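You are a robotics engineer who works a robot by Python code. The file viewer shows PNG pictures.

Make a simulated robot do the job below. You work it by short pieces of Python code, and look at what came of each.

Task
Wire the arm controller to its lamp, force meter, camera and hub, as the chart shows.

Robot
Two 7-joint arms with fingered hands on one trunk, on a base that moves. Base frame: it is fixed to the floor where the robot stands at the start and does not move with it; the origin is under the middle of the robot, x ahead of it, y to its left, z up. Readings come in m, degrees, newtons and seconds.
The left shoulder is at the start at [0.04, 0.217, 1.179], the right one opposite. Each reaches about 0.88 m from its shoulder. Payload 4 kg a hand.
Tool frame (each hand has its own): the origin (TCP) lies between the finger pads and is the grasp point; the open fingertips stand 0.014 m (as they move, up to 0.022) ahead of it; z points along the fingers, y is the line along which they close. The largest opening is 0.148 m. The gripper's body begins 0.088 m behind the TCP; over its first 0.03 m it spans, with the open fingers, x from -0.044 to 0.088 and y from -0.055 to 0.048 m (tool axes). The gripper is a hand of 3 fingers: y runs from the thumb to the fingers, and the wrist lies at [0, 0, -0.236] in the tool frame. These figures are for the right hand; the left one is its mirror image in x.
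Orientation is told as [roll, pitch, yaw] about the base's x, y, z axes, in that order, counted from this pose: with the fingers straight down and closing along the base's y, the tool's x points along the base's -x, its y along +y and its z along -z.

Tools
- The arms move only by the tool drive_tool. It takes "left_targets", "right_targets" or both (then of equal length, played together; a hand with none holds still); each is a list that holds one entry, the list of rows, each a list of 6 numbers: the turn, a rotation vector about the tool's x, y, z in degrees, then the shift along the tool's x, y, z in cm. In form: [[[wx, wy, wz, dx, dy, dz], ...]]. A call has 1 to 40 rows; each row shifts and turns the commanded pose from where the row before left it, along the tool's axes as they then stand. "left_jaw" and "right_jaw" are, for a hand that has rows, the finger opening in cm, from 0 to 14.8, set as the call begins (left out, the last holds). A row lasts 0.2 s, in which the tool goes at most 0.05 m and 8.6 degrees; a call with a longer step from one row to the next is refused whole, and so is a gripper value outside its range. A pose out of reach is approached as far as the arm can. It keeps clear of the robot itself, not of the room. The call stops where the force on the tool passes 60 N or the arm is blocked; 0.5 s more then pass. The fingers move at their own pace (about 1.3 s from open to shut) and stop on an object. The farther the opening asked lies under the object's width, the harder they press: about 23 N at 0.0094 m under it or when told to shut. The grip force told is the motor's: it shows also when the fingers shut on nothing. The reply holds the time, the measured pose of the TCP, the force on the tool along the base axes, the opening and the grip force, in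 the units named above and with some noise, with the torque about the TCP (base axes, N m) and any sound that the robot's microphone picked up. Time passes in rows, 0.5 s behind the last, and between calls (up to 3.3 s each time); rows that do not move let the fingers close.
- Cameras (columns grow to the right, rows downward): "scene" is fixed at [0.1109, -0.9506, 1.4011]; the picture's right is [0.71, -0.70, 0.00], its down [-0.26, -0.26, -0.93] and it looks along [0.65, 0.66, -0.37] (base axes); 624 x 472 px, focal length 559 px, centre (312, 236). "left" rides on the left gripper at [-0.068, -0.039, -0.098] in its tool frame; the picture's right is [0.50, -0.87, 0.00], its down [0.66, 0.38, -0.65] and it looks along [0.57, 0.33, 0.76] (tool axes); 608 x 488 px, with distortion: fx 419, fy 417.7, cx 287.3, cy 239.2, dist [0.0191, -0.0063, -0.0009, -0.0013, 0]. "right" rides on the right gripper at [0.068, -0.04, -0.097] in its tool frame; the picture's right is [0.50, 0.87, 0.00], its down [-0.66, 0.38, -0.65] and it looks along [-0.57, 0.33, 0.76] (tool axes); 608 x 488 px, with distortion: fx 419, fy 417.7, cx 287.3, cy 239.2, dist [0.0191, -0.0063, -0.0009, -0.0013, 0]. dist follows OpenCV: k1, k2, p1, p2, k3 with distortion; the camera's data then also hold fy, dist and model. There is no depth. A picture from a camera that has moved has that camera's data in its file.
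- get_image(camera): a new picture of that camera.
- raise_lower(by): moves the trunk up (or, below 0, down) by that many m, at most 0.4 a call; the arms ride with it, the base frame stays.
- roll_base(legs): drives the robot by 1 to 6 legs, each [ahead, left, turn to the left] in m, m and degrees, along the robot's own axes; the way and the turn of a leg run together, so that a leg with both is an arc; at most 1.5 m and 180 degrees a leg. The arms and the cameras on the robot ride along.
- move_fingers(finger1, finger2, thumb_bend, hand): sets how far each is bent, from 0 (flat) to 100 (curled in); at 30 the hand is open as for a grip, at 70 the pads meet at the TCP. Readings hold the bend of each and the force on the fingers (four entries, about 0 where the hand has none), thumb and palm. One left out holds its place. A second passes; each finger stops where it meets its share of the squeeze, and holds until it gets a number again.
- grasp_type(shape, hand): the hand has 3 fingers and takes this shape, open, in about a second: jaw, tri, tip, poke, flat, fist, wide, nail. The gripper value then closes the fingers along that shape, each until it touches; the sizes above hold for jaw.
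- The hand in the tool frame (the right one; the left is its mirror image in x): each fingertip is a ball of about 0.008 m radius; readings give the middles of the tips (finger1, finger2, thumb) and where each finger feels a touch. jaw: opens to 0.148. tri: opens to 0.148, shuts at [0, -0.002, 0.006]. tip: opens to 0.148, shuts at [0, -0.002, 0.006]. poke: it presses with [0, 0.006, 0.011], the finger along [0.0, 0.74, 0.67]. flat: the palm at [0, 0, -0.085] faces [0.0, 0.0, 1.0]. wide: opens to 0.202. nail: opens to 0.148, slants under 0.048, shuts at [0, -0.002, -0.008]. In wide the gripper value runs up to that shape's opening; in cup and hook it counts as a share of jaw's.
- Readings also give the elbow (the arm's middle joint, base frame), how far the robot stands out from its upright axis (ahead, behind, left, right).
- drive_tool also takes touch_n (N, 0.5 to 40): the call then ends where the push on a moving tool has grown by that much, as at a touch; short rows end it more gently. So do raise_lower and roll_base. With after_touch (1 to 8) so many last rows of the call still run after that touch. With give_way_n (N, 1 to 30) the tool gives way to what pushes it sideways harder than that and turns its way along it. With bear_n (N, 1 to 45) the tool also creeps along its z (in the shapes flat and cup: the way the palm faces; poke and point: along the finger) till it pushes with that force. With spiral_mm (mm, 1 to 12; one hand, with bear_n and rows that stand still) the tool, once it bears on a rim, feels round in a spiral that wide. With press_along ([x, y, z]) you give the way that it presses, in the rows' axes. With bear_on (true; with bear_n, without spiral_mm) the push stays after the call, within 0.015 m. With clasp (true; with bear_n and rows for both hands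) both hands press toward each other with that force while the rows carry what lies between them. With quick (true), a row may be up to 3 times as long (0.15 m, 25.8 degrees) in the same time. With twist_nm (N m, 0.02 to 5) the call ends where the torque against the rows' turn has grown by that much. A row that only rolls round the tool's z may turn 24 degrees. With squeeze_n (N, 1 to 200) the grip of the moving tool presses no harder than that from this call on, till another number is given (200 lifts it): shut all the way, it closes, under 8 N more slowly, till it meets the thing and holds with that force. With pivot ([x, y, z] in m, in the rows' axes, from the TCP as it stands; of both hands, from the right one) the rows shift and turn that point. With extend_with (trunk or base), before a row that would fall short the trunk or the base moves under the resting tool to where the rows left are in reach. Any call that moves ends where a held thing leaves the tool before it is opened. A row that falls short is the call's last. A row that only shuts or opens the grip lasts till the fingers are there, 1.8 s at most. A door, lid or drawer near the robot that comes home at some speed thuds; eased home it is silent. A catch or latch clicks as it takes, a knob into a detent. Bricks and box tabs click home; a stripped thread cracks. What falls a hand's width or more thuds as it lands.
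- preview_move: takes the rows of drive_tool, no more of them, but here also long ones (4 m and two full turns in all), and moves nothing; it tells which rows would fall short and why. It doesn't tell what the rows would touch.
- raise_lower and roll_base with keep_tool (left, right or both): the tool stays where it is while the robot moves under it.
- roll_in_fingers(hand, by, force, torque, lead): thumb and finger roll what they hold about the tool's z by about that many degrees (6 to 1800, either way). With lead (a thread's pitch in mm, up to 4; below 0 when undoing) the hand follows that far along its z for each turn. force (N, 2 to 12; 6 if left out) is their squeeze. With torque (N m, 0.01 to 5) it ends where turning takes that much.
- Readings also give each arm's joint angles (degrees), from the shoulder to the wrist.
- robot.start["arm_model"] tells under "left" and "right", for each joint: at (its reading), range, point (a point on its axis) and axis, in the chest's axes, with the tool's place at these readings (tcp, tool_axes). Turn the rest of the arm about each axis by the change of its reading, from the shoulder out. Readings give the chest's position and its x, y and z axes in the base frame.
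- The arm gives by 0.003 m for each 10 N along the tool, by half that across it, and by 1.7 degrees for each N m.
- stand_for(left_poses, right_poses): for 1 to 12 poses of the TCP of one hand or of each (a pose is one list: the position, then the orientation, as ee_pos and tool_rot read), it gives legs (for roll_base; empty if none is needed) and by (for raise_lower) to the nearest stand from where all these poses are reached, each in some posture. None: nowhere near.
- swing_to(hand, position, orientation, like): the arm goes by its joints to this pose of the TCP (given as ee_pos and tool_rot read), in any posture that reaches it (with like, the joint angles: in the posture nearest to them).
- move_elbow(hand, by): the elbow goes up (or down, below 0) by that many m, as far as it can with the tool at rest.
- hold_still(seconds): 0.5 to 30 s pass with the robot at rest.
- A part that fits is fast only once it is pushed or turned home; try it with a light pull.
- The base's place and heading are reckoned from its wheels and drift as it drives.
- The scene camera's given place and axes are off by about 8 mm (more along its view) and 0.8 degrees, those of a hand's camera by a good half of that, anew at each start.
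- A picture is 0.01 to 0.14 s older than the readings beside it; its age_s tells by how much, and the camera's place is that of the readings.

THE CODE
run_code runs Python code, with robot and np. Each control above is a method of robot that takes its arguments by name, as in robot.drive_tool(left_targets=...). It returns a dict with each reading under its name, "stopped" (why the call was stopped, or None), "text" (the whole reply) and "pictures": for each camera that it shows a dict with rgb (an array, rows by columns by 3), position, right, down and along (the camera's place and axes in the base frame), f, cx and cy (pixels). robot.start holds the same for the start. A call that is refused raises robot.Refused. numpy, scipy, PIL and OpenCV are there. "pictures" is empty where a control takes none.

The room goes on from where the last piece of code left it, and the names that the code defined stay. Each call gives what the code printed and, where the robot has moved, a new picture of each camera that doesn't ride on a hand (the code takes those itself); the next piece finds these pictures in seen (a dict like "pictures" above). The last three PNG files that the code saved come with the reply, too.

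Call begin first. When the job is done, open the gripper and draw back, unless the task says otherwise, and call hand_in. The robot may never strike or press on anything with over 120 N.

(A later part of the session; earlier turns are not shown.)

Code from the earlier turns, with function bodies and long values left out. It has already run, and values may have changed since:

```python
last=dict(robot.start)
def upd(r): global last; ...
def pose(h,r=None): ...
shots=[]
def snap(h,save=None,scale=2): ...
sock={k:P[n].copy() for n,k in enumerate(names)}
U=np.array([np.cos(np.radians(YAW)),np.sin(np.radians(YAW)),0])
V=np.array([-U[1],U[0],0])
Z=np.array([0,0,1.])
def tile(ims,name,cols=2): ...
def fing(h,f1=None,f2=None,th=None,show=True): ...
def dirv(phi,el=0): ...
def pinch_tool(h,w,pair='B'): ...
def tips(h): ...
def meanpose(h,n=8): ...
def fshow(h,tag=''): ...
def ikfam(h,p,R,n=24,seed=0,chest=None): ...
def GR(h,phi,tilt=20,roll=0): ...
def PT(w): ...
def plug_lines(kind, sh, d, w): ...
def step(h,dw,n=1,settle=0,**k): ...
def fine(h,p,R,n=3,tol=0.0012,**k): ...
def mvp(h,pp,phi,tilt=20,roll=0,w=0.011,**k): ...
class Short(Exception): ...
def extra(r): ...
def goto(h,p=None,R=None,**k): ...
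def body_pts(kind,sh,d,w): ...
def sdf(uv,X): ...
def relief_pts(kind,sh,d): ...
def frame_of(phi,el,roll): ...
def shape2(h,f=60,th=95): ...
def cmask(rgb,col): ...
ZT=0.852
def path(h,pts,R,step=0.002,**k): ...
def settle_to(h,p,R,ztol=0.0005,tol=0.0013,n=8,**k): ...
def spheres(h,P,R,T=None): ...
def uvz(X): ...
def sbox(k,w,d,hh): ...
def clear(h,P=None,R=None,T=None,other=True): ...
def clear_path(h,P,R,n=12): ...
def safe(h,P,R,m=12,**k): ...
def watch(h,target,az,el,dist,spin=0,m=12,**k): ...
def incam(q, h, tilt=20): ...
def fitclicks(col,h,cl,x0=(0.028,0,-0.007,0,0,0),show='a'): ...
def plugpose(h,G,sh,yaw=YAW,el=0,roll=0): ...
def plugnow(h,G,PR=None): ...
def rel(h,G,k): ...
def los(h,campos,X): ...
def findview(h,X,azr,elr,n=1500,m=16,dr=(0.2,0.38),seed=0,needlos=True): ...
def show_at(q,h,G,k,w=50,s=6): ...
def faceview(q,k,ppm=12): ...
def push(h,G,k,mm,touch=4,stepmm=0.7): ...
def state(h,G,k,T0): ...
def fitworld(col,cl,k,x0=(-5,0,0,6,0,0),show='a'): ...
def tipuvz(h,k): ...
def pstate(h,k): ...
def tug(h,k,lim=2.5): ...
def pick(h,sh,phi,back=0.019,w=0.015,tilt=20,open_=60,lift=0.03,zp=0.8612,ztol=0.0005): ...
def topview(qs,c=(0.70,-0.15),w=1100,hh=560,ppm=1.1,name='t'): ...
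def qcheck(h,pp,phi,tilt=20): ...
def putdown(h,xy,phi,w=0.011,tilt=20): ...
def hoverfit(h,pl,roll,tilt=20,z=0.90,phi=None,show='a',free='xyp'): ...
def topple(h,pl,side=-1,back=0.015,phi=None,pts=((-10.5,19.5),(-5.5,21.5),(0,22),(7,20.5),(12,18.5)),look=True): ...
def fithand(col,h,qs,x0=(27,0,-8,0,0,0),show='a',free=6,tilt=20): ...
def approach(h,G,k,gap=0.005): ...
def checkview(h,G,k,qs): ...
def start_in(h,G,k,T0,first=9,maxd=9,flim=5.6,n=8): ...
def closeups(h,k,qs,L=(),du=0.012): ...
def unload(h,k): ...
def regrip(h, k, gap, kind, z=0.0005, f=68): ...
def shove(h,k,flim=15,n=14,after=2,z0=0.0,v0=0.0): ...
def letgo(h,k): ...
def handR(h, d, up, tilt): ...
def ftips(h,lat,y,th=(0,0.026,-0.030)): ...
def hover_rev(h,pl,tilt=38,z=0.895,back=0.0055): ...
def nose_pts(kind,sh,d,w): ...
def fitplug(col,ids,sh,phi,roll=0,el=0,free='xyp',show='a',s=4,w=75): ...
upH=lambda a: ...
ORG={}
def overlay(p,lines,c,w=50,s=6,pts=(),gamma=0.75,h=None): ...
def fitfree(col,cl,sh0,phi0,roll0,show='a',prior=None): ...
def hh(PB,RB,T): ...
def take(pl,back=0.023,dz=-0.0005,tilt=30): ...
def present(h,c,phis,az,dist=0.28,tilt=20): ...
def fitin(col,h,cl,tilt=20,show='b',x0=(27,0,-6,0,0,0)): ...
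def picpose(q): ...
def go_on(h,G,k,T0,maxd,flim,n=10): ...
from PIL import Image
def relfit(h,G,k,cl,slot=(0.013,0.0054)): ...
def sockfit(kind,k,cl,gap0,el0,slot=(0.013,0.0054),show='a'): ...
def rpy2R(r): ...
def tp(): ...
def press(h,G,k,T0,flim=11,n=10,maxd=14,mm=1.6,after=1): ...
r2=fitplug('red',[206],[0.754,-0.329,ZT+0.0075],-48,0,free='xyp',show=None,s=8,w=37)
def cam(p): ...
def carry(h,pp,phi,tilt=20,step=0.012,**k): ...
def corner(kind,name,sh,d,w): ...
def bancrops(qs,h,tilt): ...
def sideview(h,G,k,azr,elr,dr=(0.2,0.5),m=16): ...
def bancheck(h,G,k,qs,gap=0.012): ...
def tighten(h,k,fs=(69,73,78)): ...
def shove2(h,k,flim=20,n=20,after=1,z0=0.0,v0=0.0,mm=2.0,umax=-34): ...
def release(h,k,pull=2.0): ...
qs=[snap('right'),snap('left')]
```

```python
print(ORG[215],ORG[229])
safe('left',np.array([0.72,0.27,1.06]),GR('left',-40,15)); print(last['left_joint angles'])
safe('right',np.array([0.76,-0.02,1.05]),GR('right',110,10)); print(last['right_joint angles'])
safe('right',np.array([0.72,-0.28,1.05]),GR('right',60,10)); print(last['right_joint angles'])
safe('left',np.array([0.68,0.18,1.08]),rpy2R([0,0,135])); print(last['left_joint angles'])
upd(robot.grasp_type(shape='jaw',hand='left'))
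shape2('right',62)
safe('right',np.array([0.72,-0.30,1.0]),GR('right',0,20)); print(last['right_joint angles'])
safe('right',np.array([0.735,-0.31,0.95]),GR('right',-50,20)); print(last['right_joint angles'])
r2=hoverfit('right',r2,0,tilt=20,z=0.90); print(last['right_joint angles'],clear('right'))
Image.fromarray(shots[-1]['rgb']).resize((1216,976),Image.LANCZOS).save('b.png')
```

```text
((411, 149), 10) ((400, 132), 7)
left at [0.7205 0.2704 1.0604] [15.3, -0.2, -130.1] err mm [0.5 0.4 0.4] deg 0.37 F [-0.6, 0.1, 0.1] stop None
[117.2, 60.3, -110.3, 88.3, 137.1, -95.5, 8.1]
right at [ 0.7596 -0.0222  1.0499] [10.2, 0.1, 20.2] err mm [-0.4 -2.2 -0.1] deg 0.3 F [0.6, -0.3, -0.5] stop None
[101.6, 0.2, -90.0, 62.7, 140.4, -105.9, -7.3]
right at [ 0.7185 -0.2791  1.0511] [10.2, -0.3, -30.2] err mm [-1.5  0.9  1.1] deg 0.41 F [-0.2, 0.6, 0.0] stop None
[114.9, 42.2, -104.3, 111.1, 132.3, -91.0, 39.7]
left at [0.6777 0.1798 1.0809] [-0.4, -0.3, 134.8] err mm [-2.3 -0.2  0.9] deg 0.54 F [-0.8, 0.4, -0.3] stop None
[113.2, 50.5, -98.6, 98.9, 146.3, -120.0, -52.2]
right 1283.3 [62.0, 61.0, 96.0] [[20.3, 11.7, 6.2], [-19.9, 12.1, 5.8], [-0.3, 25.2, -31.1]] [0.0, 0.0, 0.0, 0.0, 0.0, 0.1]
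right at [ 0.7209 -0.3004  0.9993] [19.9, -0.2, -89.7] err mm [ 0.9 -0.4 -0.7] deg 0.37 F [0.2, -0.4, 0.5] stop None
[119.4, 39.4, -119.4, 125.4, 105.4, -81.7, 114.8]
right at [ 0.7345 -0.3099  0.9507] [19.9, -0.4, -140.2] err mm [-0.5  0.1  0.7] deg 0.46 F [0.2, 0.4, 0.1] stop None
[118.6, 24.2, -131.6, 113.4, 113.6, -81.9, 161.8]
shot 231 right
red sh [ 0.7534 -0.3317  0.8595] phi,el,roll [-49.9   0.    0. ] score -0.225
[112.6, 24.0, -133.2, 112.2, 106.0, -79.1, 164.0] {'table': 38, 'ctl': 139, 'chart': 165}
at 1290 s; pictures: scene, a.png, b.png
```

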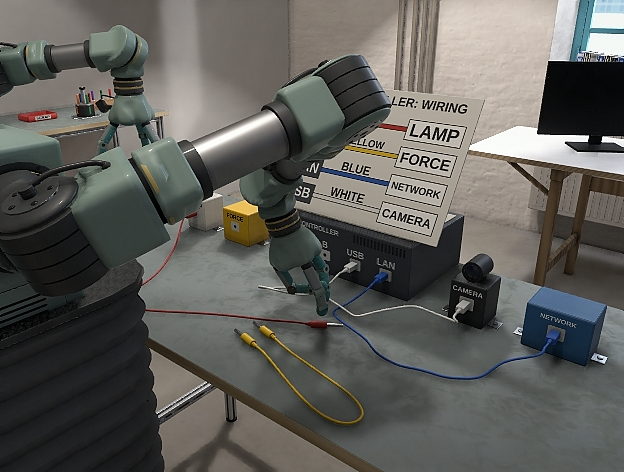

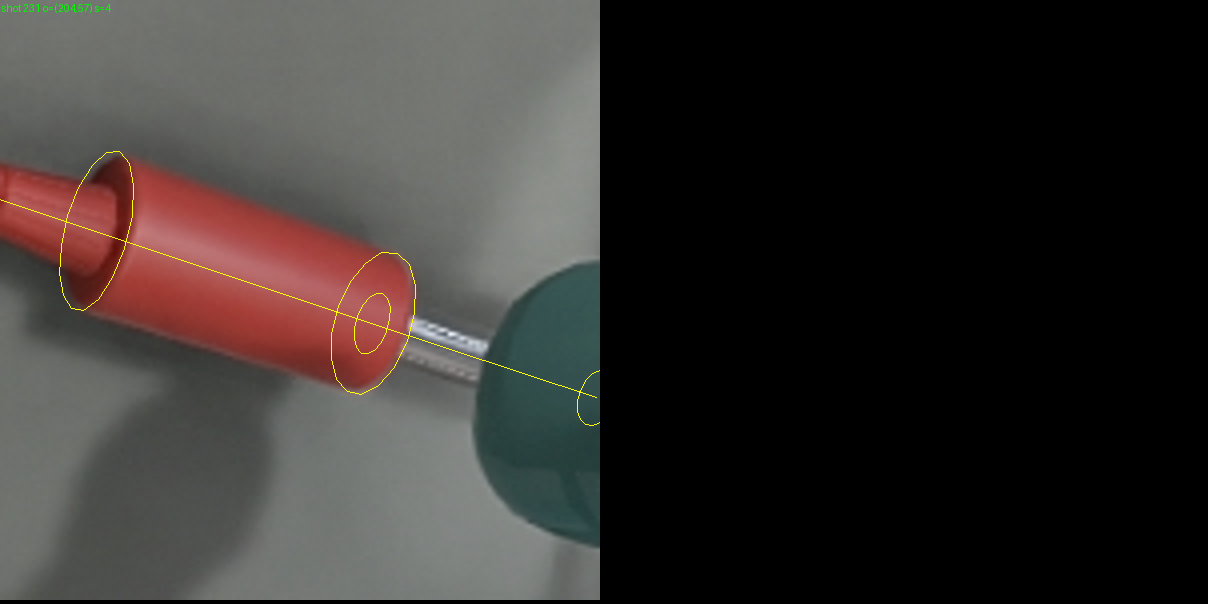

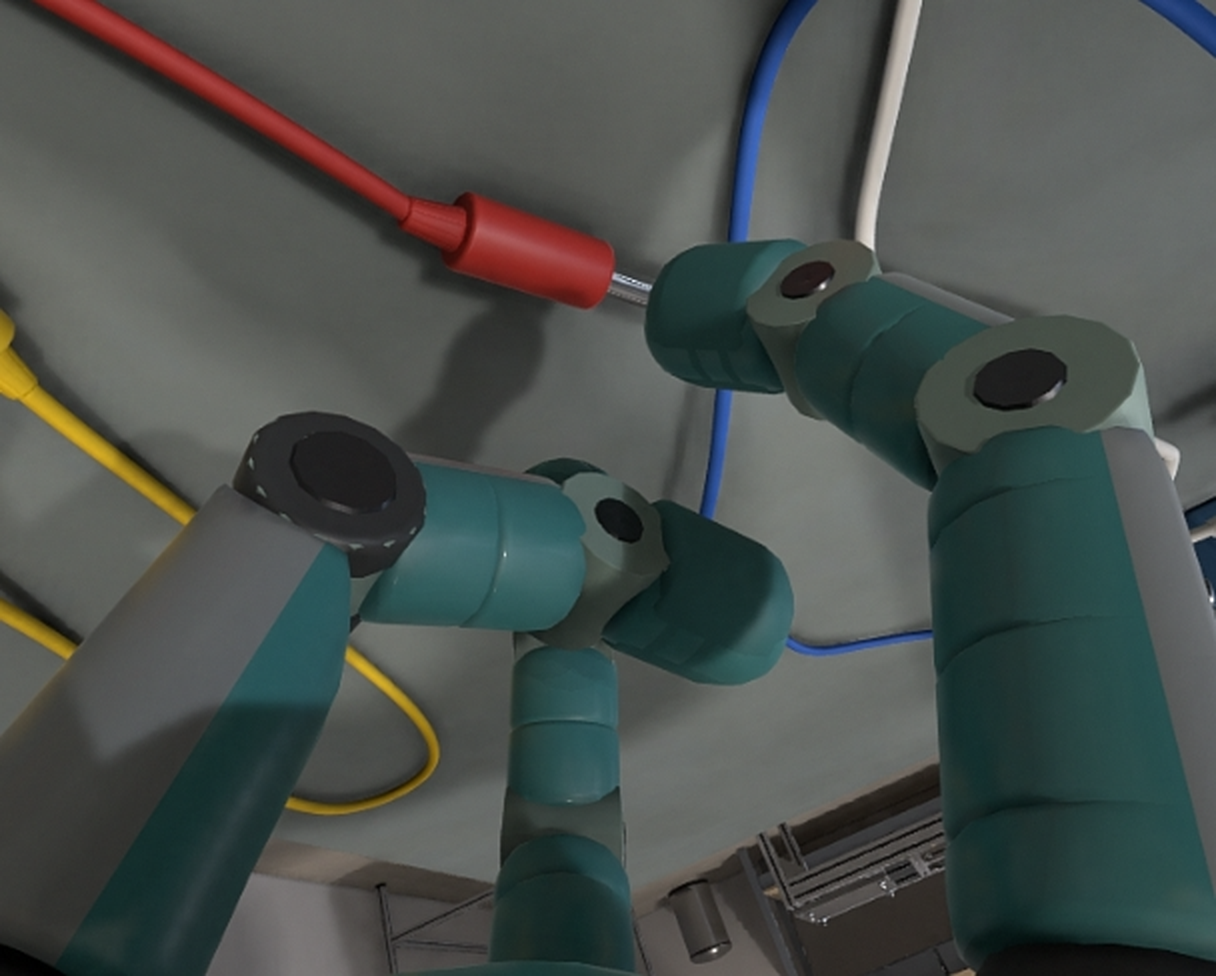

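```python
pick('right',r2['sh'],-48,back=0.020,w=0.014,tilt=20,open_=62,lift=0.03,zp=0.8612,ztol=0.0005)
carry('right',[0.735,-0.29,0.93],-25,20)
carry('right',[0.75,-0.25,0.98],20,20)
qs=present('right',[0.76,-0.23,0.98],(75,40,6),-100,0.28,tilt=20)
bancrops(qs,'right',20)
```

```text
settled 3 [ 0.1  0.2 -0.5] [0.1, -0.9, 0.0]
right bend [68.0, 68.0, 98.0] tips [[11.9, 4.6, 5.2], [-11.2, 4.0, 4.2], [0.1, 25.2, -29.1]] ff [7.4, 6.9, 0.1, 0.0, 0.0, 0.0] grip 7.5 F [1.1, -1.1, 1.6] 
[[0.0075, 0.0028, 0.0068], [-0.0059, 0.0024, 0.0069], None] [[ 0.7461 -0.306   0.8632]
 [ 0.7282 -0.3208  0.8638]]
right at [ 0.7346 -0.3104  0.8938] [19.8, 0.1, -138.1] err mm [ 1.5 -1.  -2.6] deg 0.24 F [0.8, 0.3, -0.2] stop None
 1297.0 [69.0, 69.0, 98.0] [[9.7, 3.2, 4.8], [-11.2, 4.0, 4.2], [-0.3, 26.1, -30.2]] [6.0, 5.9, 0.0, 0.1, 0.1, 0.0]
[[0.0061, 0.0039, 0.0104], [-0.0061, 0.0048, 0.0099], None]
right at [ 0.7249 -0.2857  0.9331] [20.1, 0.2, -115.0] err mm [-1.1  0.1  0.3] deg 0.22 F [0.1, -0.5, 0.0] stop None
   q [113.8, 27.8, -126.7, 120.7, 100.4, -80.8, 147.4] ff [6.0, 6.0]
right at [ 0.7406 -0.2523  0.9831] [19.7, -0.1, -70.2] err mm [-0.1  1.1  0.3] deg 0.37 F [0.8, -0.3, -0.6] stop None
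   q [112.4, 36.6, -114.6, 119.4, 102.3, -76.2, 92.3] ff [6.1, 5.9]
right at [ 0.7569 -0.2396  0.9813] [20.0, 0.1, -14.7] err mm [-0.7 -0.5 -1.7] deg 0.32 F [0.7, 0.5, -0.4] stop None
left at [ 0.797  -0.0802  1.0415] [12.8, 20.8, 112.6] err mm [ 2.8  2.2 -0.2] deg 0.29 F [-0.3, -0.4, -0.5] stop None
shot 232 left
shot 233 left
shot 234 left
shot 235 right
 1312.7 [69.0, 69.0, 100.0] [[9.7, 3.2, 4.8], [-11.2, 4.0, 4.2], [0.4, 25.0, -30.1]] [6.2, 6.0, 0.1, 0.0, 0.1, 0.0]
at 1313 s; pictures: scene, a.png
```

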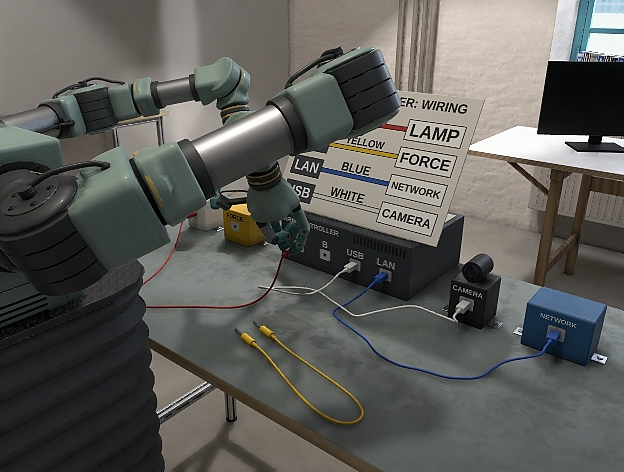

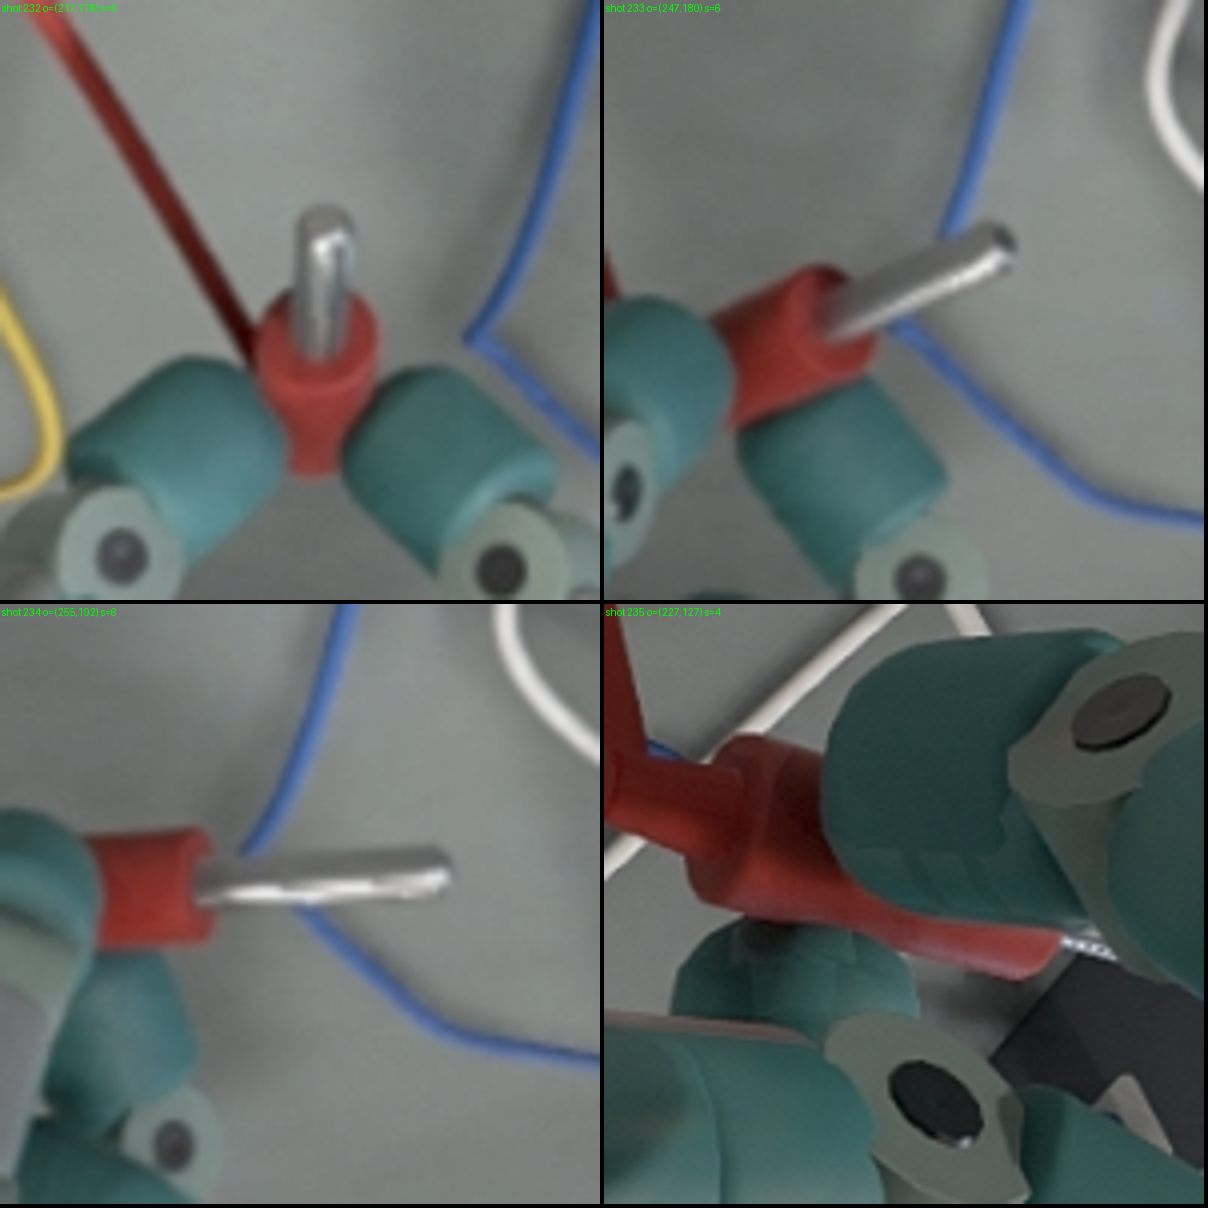

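```python
carry('right',[0.725,-0.29,0.92],-15,20)
mvp('right',[0.725,-0.29,0.876],-15,w=0.013,step=0.01)
r=mvp('right',[0.725,-0.29,0.855],-15,w=0.013,step=0.001,touch_n=1.5)
print(tips('right')); fshow('right')
assert tips('right')[:2,2].max()<0.870
fing('right',66,66,show=False); fing('right',61,61)
goto('right',pose('right')[0]+[0,0,0.03],step=0.01,settle=1); upd(robot.hold_still(seconds=0.5))
q=snap('right')
r2=fitplug('red',[q['id']],[0.725+0.022,-0.296,ZT+0.007],-15,0,free='xyp',show='a',s=4,w=75)
```

```text
right at [ 0.7151 -0.2867  0.9207] [20.0, 0.4, -105.0] err mm [-0.3  0.7 -2.1] deg 0.4 F [0.4, -1.0, 0.1] stop None
   q [111.6, 30.6, -126.1, 124.6, 94.1, -79.6, 140.8] ff [6.1, 6.0]
right at [ 0.7152 -0.2862  0.8799] [20.0, -0.2, -104.9] err mm [-0.2  1.2  1.1] deg 0.22 F [-0.4, -0.1, -0.1] stop None
right at [ 0.7148 -0.2868  0.8684] [20.1, 0.1, -104.9] err mm [-0.6  0.6 10.6] deg 0.17 F [0.0, -0.3, 0.9] stop stopped in row 15 (right hand): the force on the tool changed by as much as was asked; the commanded pose now lies on the row's line, as far along as the tool got
[[ 0.7218 -0.2786  0.865 ]
 [ 0.7169 -0.299   0.8658]
 [ 0.7284 -0.2908  0.906 ]]
 1319.8 [69.0, 69.0, 99.0] [[9.7, 3.2, 4.8], [-11.2, 4.0, 4.2], [-0.3, 26.2, -30.5]] [6.2, 6.2, 0.1, 0.1, 0.0, 0.1]
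right bend [61.0, 61.0, 95.0] tips [[21.3, 12.0, 5.6], [-21.0, 11.8, 6.3], [0.0, 26.6, -30.3]] ff [0.0, 0.1, 0.1, 0.1, 0.0, 0.0] grip 0.1 F [-0.1, -0.6, 0.3] 
right at [ 0.7157 -0.2858  0.8983] [20.1, 0.1, -104.9] err mm [-0.4  0.7 -0.7] deg 0.0 F [0.3, 0.2, -0.6] stop None
shot 236 right
red sh [ 0.7404 -0.2941  0.859 ] phi,el,roll [-13.3   0.    0. ] score -0.217
at 1323 s; pictures: scene, a.png
```

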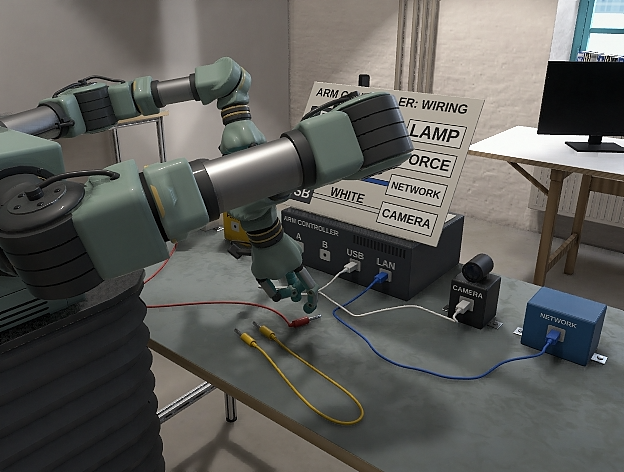

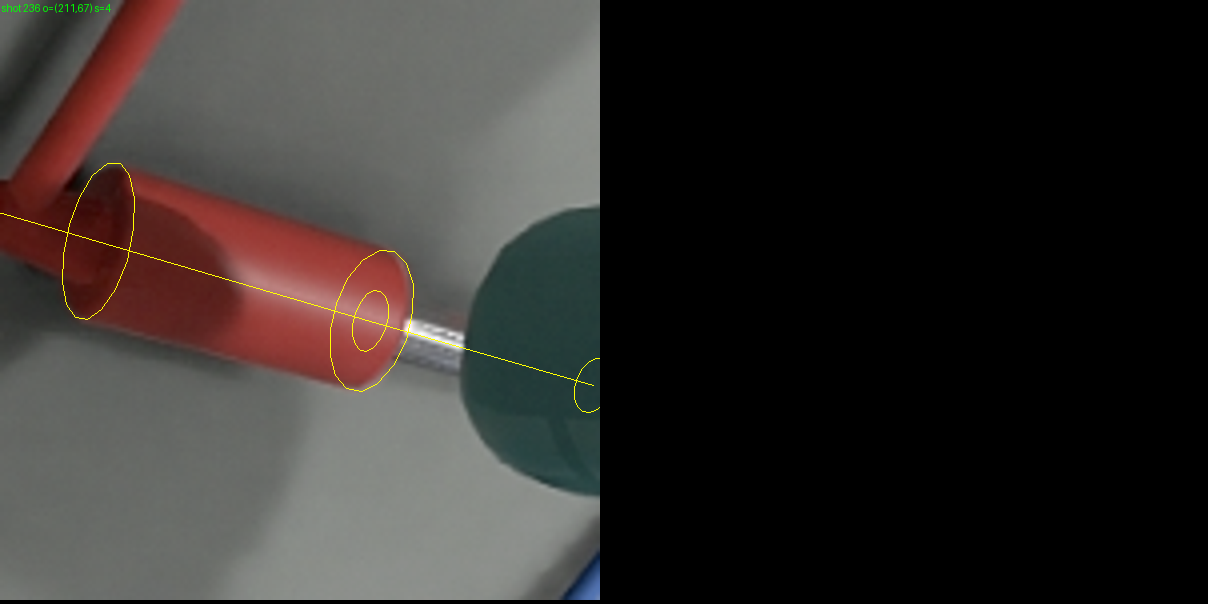

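```python
def pick2(h,sh,phi,back=0.019,w=0.014,tilt=20,open_=63,lift=0.03):
    Rq=GR(h,phi,tilt); pp=np.array(sh,float)-back*dirv(phi)
    fing(h,open_,open_,show=False)
    off=Rq@np.array([0,(w/2+0.0065)/0.866*0.5,0.006])
    pp[2]=0.88; goto(h,pp-off,Rq,step=0.01,quiet=True)
    pp[2]=0.864; settle_to(h,pp-off,Rq,ztol=0.0012,tol=0.0012,n=8)
    r=step(h,-0.012*Z,n=20,touch_n=2.5); upd(robot.hold_still(seconds=0.5)); print('touch',tips(h)[:2,2],last[h+'_mean force'],r['stopped'] is not None)
    assert r['stopped'] and tips(h)[:2,2].max()<0.8635
    step(h,0.0008*Z,n=1)
    fing(h,66,66); r=fing(h,74,74); print(r.get(h+'_touch'),tips(h)[:2])
    assert min(r[h+'_finger forces'][:2])>3
    if lift:
        goto(h,pose(h)[0]+[0,0,lift],Rq,step=0.003); fshow(h); print(last.get(h+'_touch'))
pick2('right',r2['sh'],r2['phi'],back=0.0185,tilt=20)
q=snap('right','a')
```

```text
settled 2 [ 0.4 -1.1 -1.2] [-0.3, 1.1, -0.8]
touch [0.8623 0.8627] [0.61, -0.21, 0.94] True
right bend [64.0, 68.0, 97.0] tips [[16.7, 8.8, 6.3], [-10.6, 9.1, 5.6], [0.0, 26.6, -30.3]] ff [1.1, 0.8, 0.0, 0.1, 0.0, 0.0] grip 1.4 F [-0.2, -0.2, 0.9] 
right bend [67.0, 69.0, 98.0] tips [[12.3, 5.1, 6.2], [-11.6, 4.1, 4.7], [0.0, 26.6, -30.3]] ff [6.0, 6.3, 0.1, 0.1, 0.0, 0.0] grip 5.7 F [0.4, -0.3, 3.9] 
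[[0.0081, 0.0038, 0.0082], [-0.0061, 0.003, 0.0077], None] [[ 0.7233 -0.2774  0.8601]
 [ 0.7163 -0.3003  0.8612]]
right at [ 0.712  -0.2871  0.8933] [19.9, -0.1, -103.4] err mm [-1.7  0.7 -0.9] deg 0.15 F [-0.2, -0.5, -0.3] stop None
 1336.3 [67.0, 69.0, 98.0] [[14.2, 5.4, 6.3], [-11.6, 4.1, 4.7], [0.0, 26.6, -30.3]] [4.9, 4.8, 0.0, 0.0, 0.0, 0.0]
[[0.0078, 0.0038, 0.0068], [-0.0052, 0.0041, 0.0064], None]
shot 237 right
at 1336 s; pictures: scene, a.png
```

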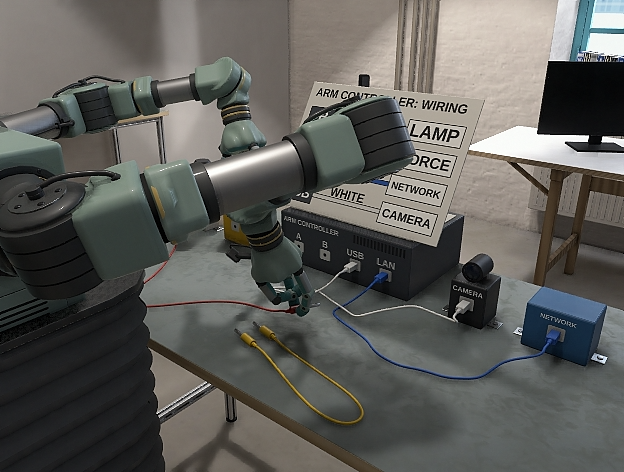

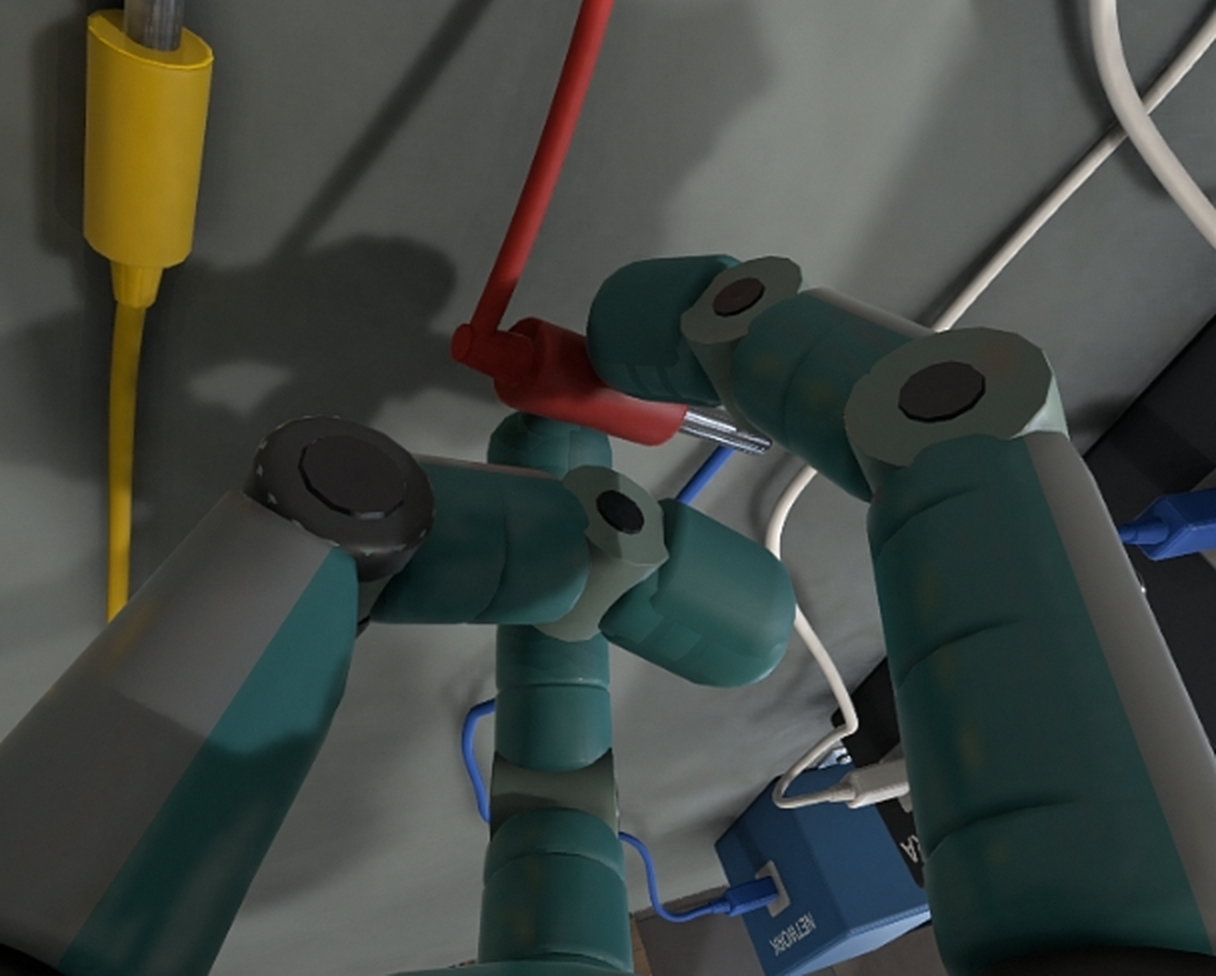

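```python
r=fing('right',74,74); print(r['right_touch'])
carry('right',[0.75,-0.25,0.98],20,20)
qs=present('right',[0.76,-0.23,0.98],(75,40,6),-100,0.28,tilt=20)
bancrops(qs,'right',20)
```

```text
right bend [67.0, 70.0, 98.0] tips [[12.9, 3.8, 5.6], [-10.3, 0.6, 4.8], [-0.3, 25.0, -31.7]] ff [7.5, 7.4, 0.0, 0.0, 0.0, 0.0] grip 7.4 F [0.9, 0.6, -0.7] 
[[0.0087, 0.0027, 0.0072], [-0.0054, 0.0019, 0.0069], None]
right at [ 0.7422 -0.2536  0.9816] [19.9, -0.1, -69.8] err mm [ 1.5 -0.2 -1.2] deg 0.24 F [-0.1, 0.1, -0.3] stop None
   q [112.4, 36.9, -113.7, 119.4, 103.0, -76.9, 91.8] ff [7.4, 7.2]
right at [ 0.7561 -0.2388  0.9847] [20.2, 0.3, -15.0] err mm [-1.5  0.3  1.7] deg 0.36 F [0.8, 0.0, -0.7] stop None
left at [ 0.7937 -0.083   1.0417] [12.7, 20.9, 112.6] err mm [-0.5 -0.6  0. ] deg 0.32 F [0.4, 0.6, 0.2] stop None
shot 238 left
shot 239 left
shot 240 left
shot 241 right
 1347.1 [67.0, 70.0, 99.0] [[12.9, 3.8, 5.6], [-10.3, 0.6, 4.8], [-0.3, 25.0, -31.7]] [7.2, 7.1, 0.0, 0.0, 0.0, 0.1]
at 1347 s; pictures: scene, a.png
```

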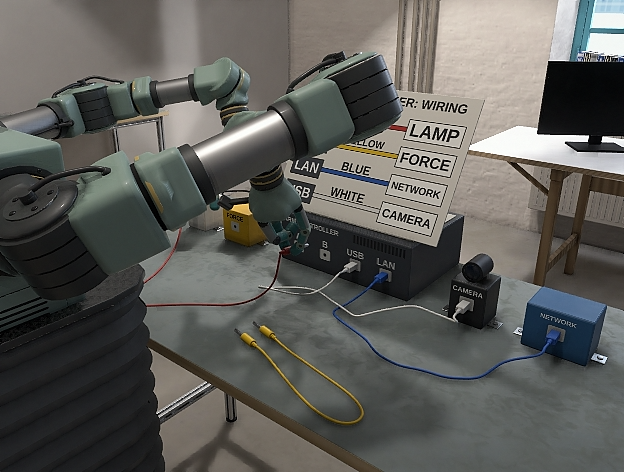

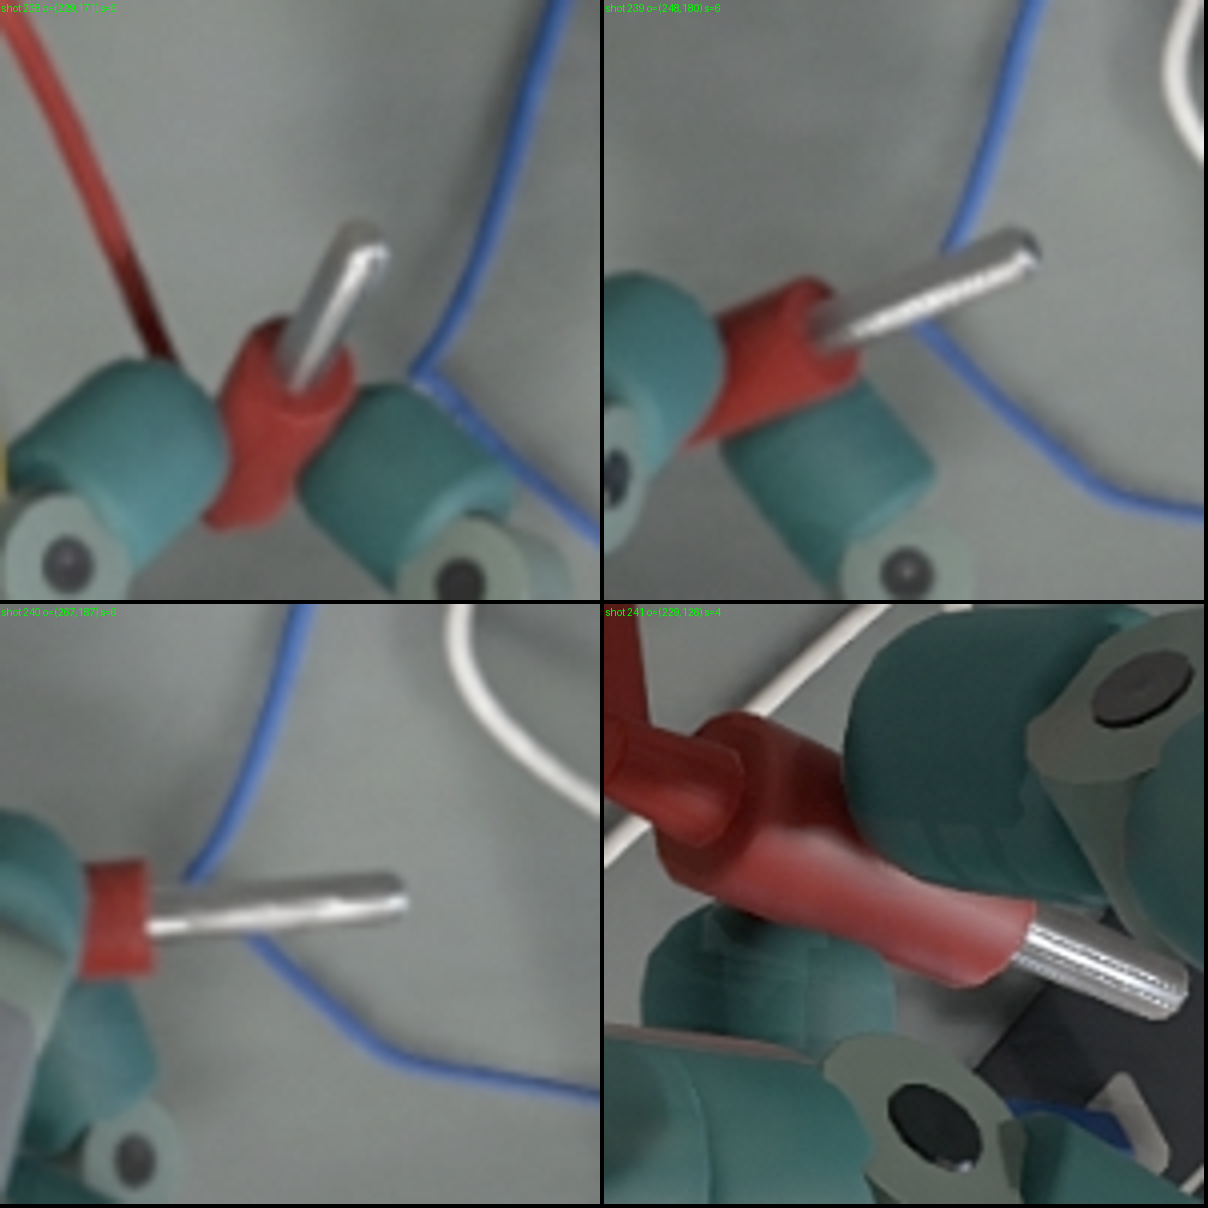

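```python
G=fitin('red','right',{238:{'sh':(300,368),'ball':(361,249)},239:{'sh':(220,331),'ball':(410,254)},240:{'sh':(148,312),'ball':(384,292)},241:{'rear':(108,196),'ball':(548,377)}},tilt=20,show='b')
T0=np.array(last['right_fingertips'])[:2]
safe('left',np.array([0.78,0.07,1.04]),pose('left')[1])
P_,R_=plugpose('right',G,np.array([0.825,-0.18,0.975])); safe('right',P_,R_,step=0.012)
approach('right',G,'B',gap=0.007); fshow('right')
qs=[sideview('right',G,'B',(-80,-55),(-30,-8)),snap('right')]
bancheck('right',G,'B',qs)
```

```text
in hand [20.8 -0.8 -8.7 -9.9 -2.8 -0. ] +- [ 0.5  0.5  0.5  0.6  0.7 30. ] offs [-0.2  1.1  1.4 -1.3 -1.2  0.3  0.1 -0.3] rms 0.52
left at [0.7812 0.0692 1.0397] [12.7, 21.0, 112.5] err mm [ 1.2 -0.8 -0.3] deg 0.14 F [-0.4, 0.2, -0.4] stop None
right at [ 0.8032 -0.1841  0.9838] [22.9, -0.7, -74.6] err mm [-1.1  0.9  1.1] deg 0.52 F [0.3, 0.3, 0.2] stop None
right at [ 0.8171 -0.1841  0.9368] [22.9, -0.7, -74.1] err mm [ 0.5 -0.4 -1. ] deg 0.25 F [-0.3, -0.7, 0.6] stop None
right at [ 0.8462 -0.1816  0.9017] [22.4, -0.2, -73.5] err mm [-0.2 -1.  -1.1] deg 0.79 F [-1.0, 0.4, -0.1] stop None
settled 3 [-0.4 -0.2  0.2] [0.0, 0.4, 0.1]
rel [-7.4 -0.5  0.4] [97.3, 20.7, -112.1, 88.0, 94.6, -70.0, 84.2]
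 1357.4 [67.0, 70.0, 98.0] [[12.9, 3.8, 5.6], [-10.3, 0.6, 4.8], [-0.3, 25.0, -31.7]] [7.1, 7.0, 0.1, 0.0, 0.0, 0.1]
view 0.248 -60 -15 {'ctl': 24, 'hand': 26, 'table': 36} [ 73.  28. -73.  83.  99. -68. -58.]
left at [ 0.8517 -0.0682  0.9318] [18.5, 36.0, 155.4] err mm [-1.8 -0.2 -1.6] deg 0.13 F [0.2, -0.5, -0.7] stop None
shot 242 left
shot 243 right
model [-7.5 -0.5  0.4]
at 1361 s; pictures: scene, b.png, a.png
```

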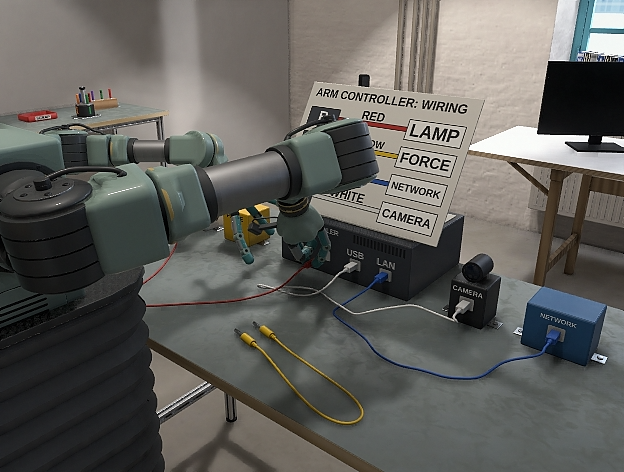

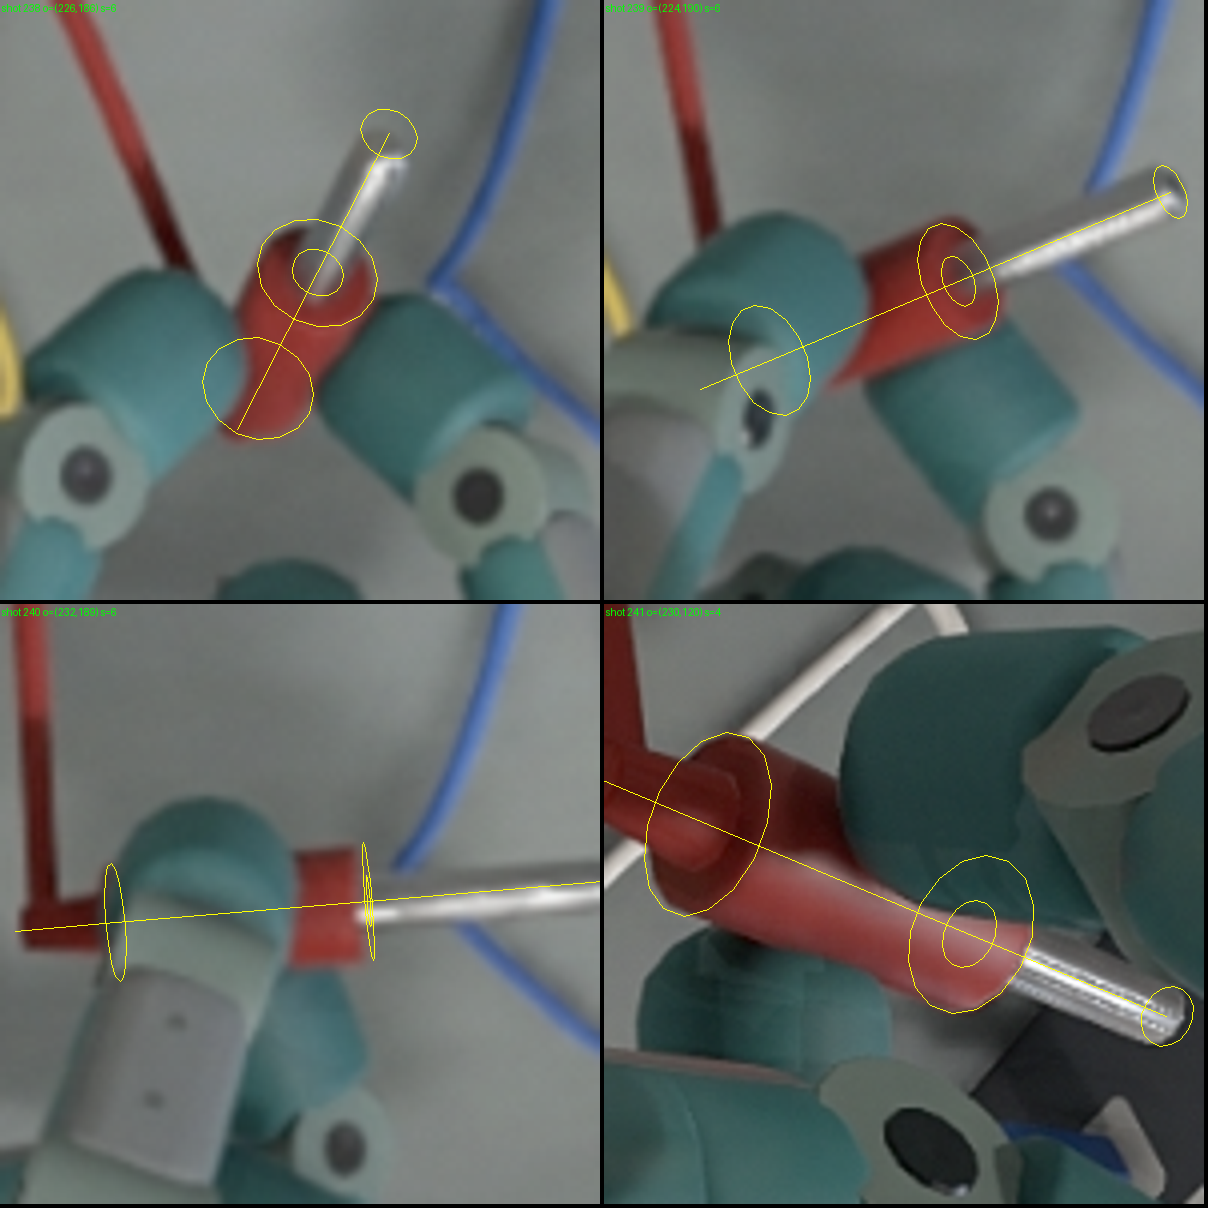

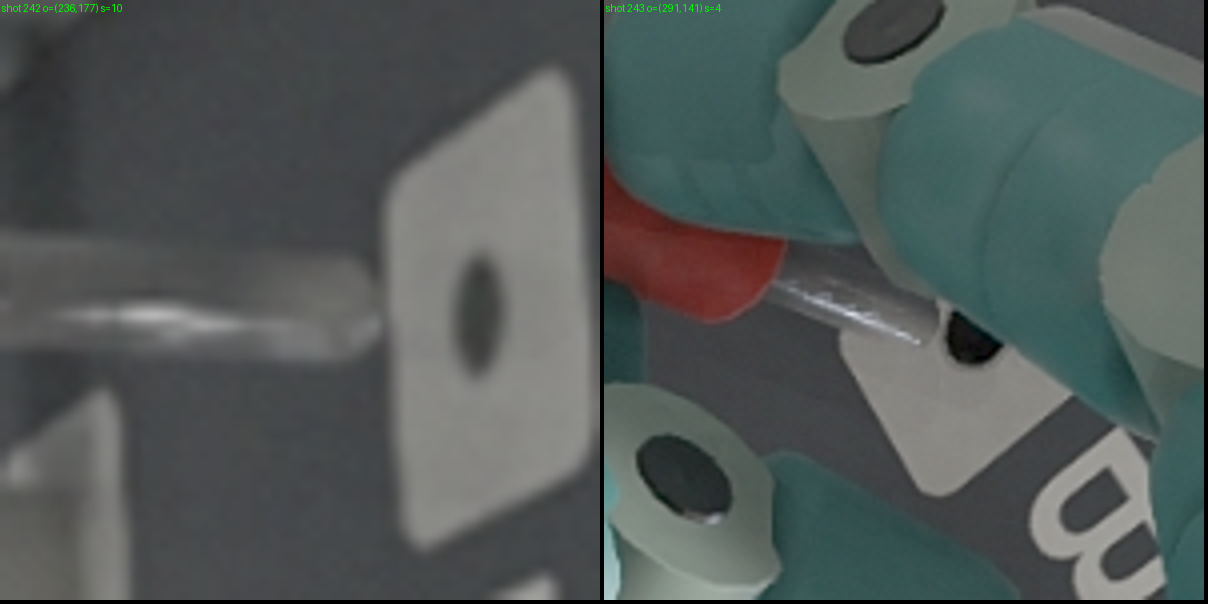

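```python
step('right',0.0007*V,n=1)
print(clear('right',pose('right')[0]+0.025*U,pose('right')[1]))
push('right',G,'B',20,touch=3,stepmm=0.9)
go_on('right',G,'B',T0,maxd=16,flim=5.0,n=8)
print(clear('right'))
qs=[snap('left'),snap('right')]; bancheck('right',G,'B',qs)
```

```text
{'hand': 3, 'ctl': 11, 'table': 38}
push [11.   1.3  1.4] F uvz [-3.2 -0.7 -0.2] []
 1366.2 [67.0, 70.0, 99.0] [[14.6, 2.7, 6.0], [-9.6, 1.0, 3.3], [-0.3, 25.0, -31.7]] [7.7, 7.4, 0.1, 0.0, 0.0, 0.0]
[[0.0083, 0.0013, 0.0074], [-0.0042, -0.0007, 0.0067], None]
tip [10.9  3.6  0.4] defl [-0.7  1.1  0.4] F [-3.3 -0.2  0.1] ff [7.7, 7.4, 0.1] []
tip [12.2  1.1 -0.6] defl [-1.1  0.9 -0.3] F [-4.3  0.3  0.2] ff [8.0, 7.8, 0.0] []
tip [13.4  1.9  0.2] defl [-2.1  0.9 -0.4] F [-5.2  0.6  0.7] ff [8.2, 7.8, 0.1] []
{'hand': 4, 'ctl': 13, 'table': 37}
shot 244 left
shot 245 right
model [15.5  1.   0.6]
at 1370 s; pictures: scene, a.png
```

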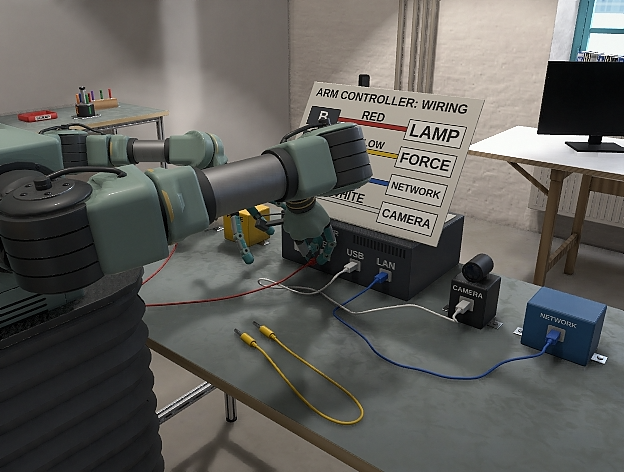

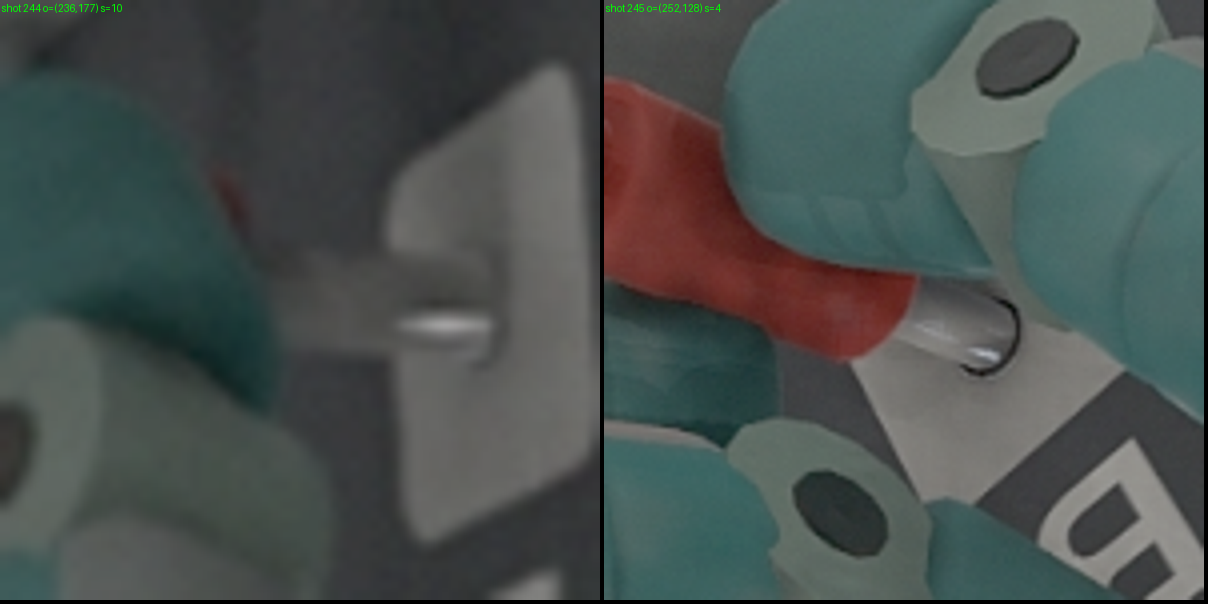

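```python
P,Rc=pose('left'); goto('left',P+0.035*V+0.008*Z-0.008*U,Rc,step=0.012)
unload('right','B')
regrip('right','B',0.0165,'ban',z=-0.0005)
upd(robot.hold_still(seconds=0.5)); print(tipuvz('right','B'),clear('right'))
qs=[snap('left'),snap('right')]
shp=sock['B']-0.017*U
tile([overlay(q,plug_lines('ban',shp,U,V),shp-0.012*U,*((100,3) if q['hand']=='right' else (60,5)),gamma=0.6) for q in qs],'a')
```

```text
left at [ 0.8414 -0.0324  0.9415] [18.6, 36.0, 155.4] err mm [1.7 1.7 1.4] deg 0.0 F [-1.0, 0.1, 0.1] stop None
tips uvz [-33.4   0.4   2.6] F [-1.2  0.   0.6] ff [8.3, 8.1, 0.1] bend [67.0, 70.0, 98.0] [[13.5, 2.5, 6.1], [-10.1, 0.4, 4.3]] thumb None []
right bend [62.0, 62.0, 94.0] tips [[20.4, 11.9, 6.0], [-19.5, 10.5, 5.5], [0.0, 24.7, -29.9]] ff [0.1, 0.1, 0.0, 0.0, 0.0, 0.1] grip 0.1 F [-1.0, -0.9, 0.0] 
settled 4 [ 0.7 -0.7 -0.3] [0.2, 0.2, -0.2]
[-50.7  -0.3   1.6] {'table': 35, 'ctl': 37, 'hand': 38}
shot 246 left
shot 247 right
at 1379 s; pictures: scene, a.png
```

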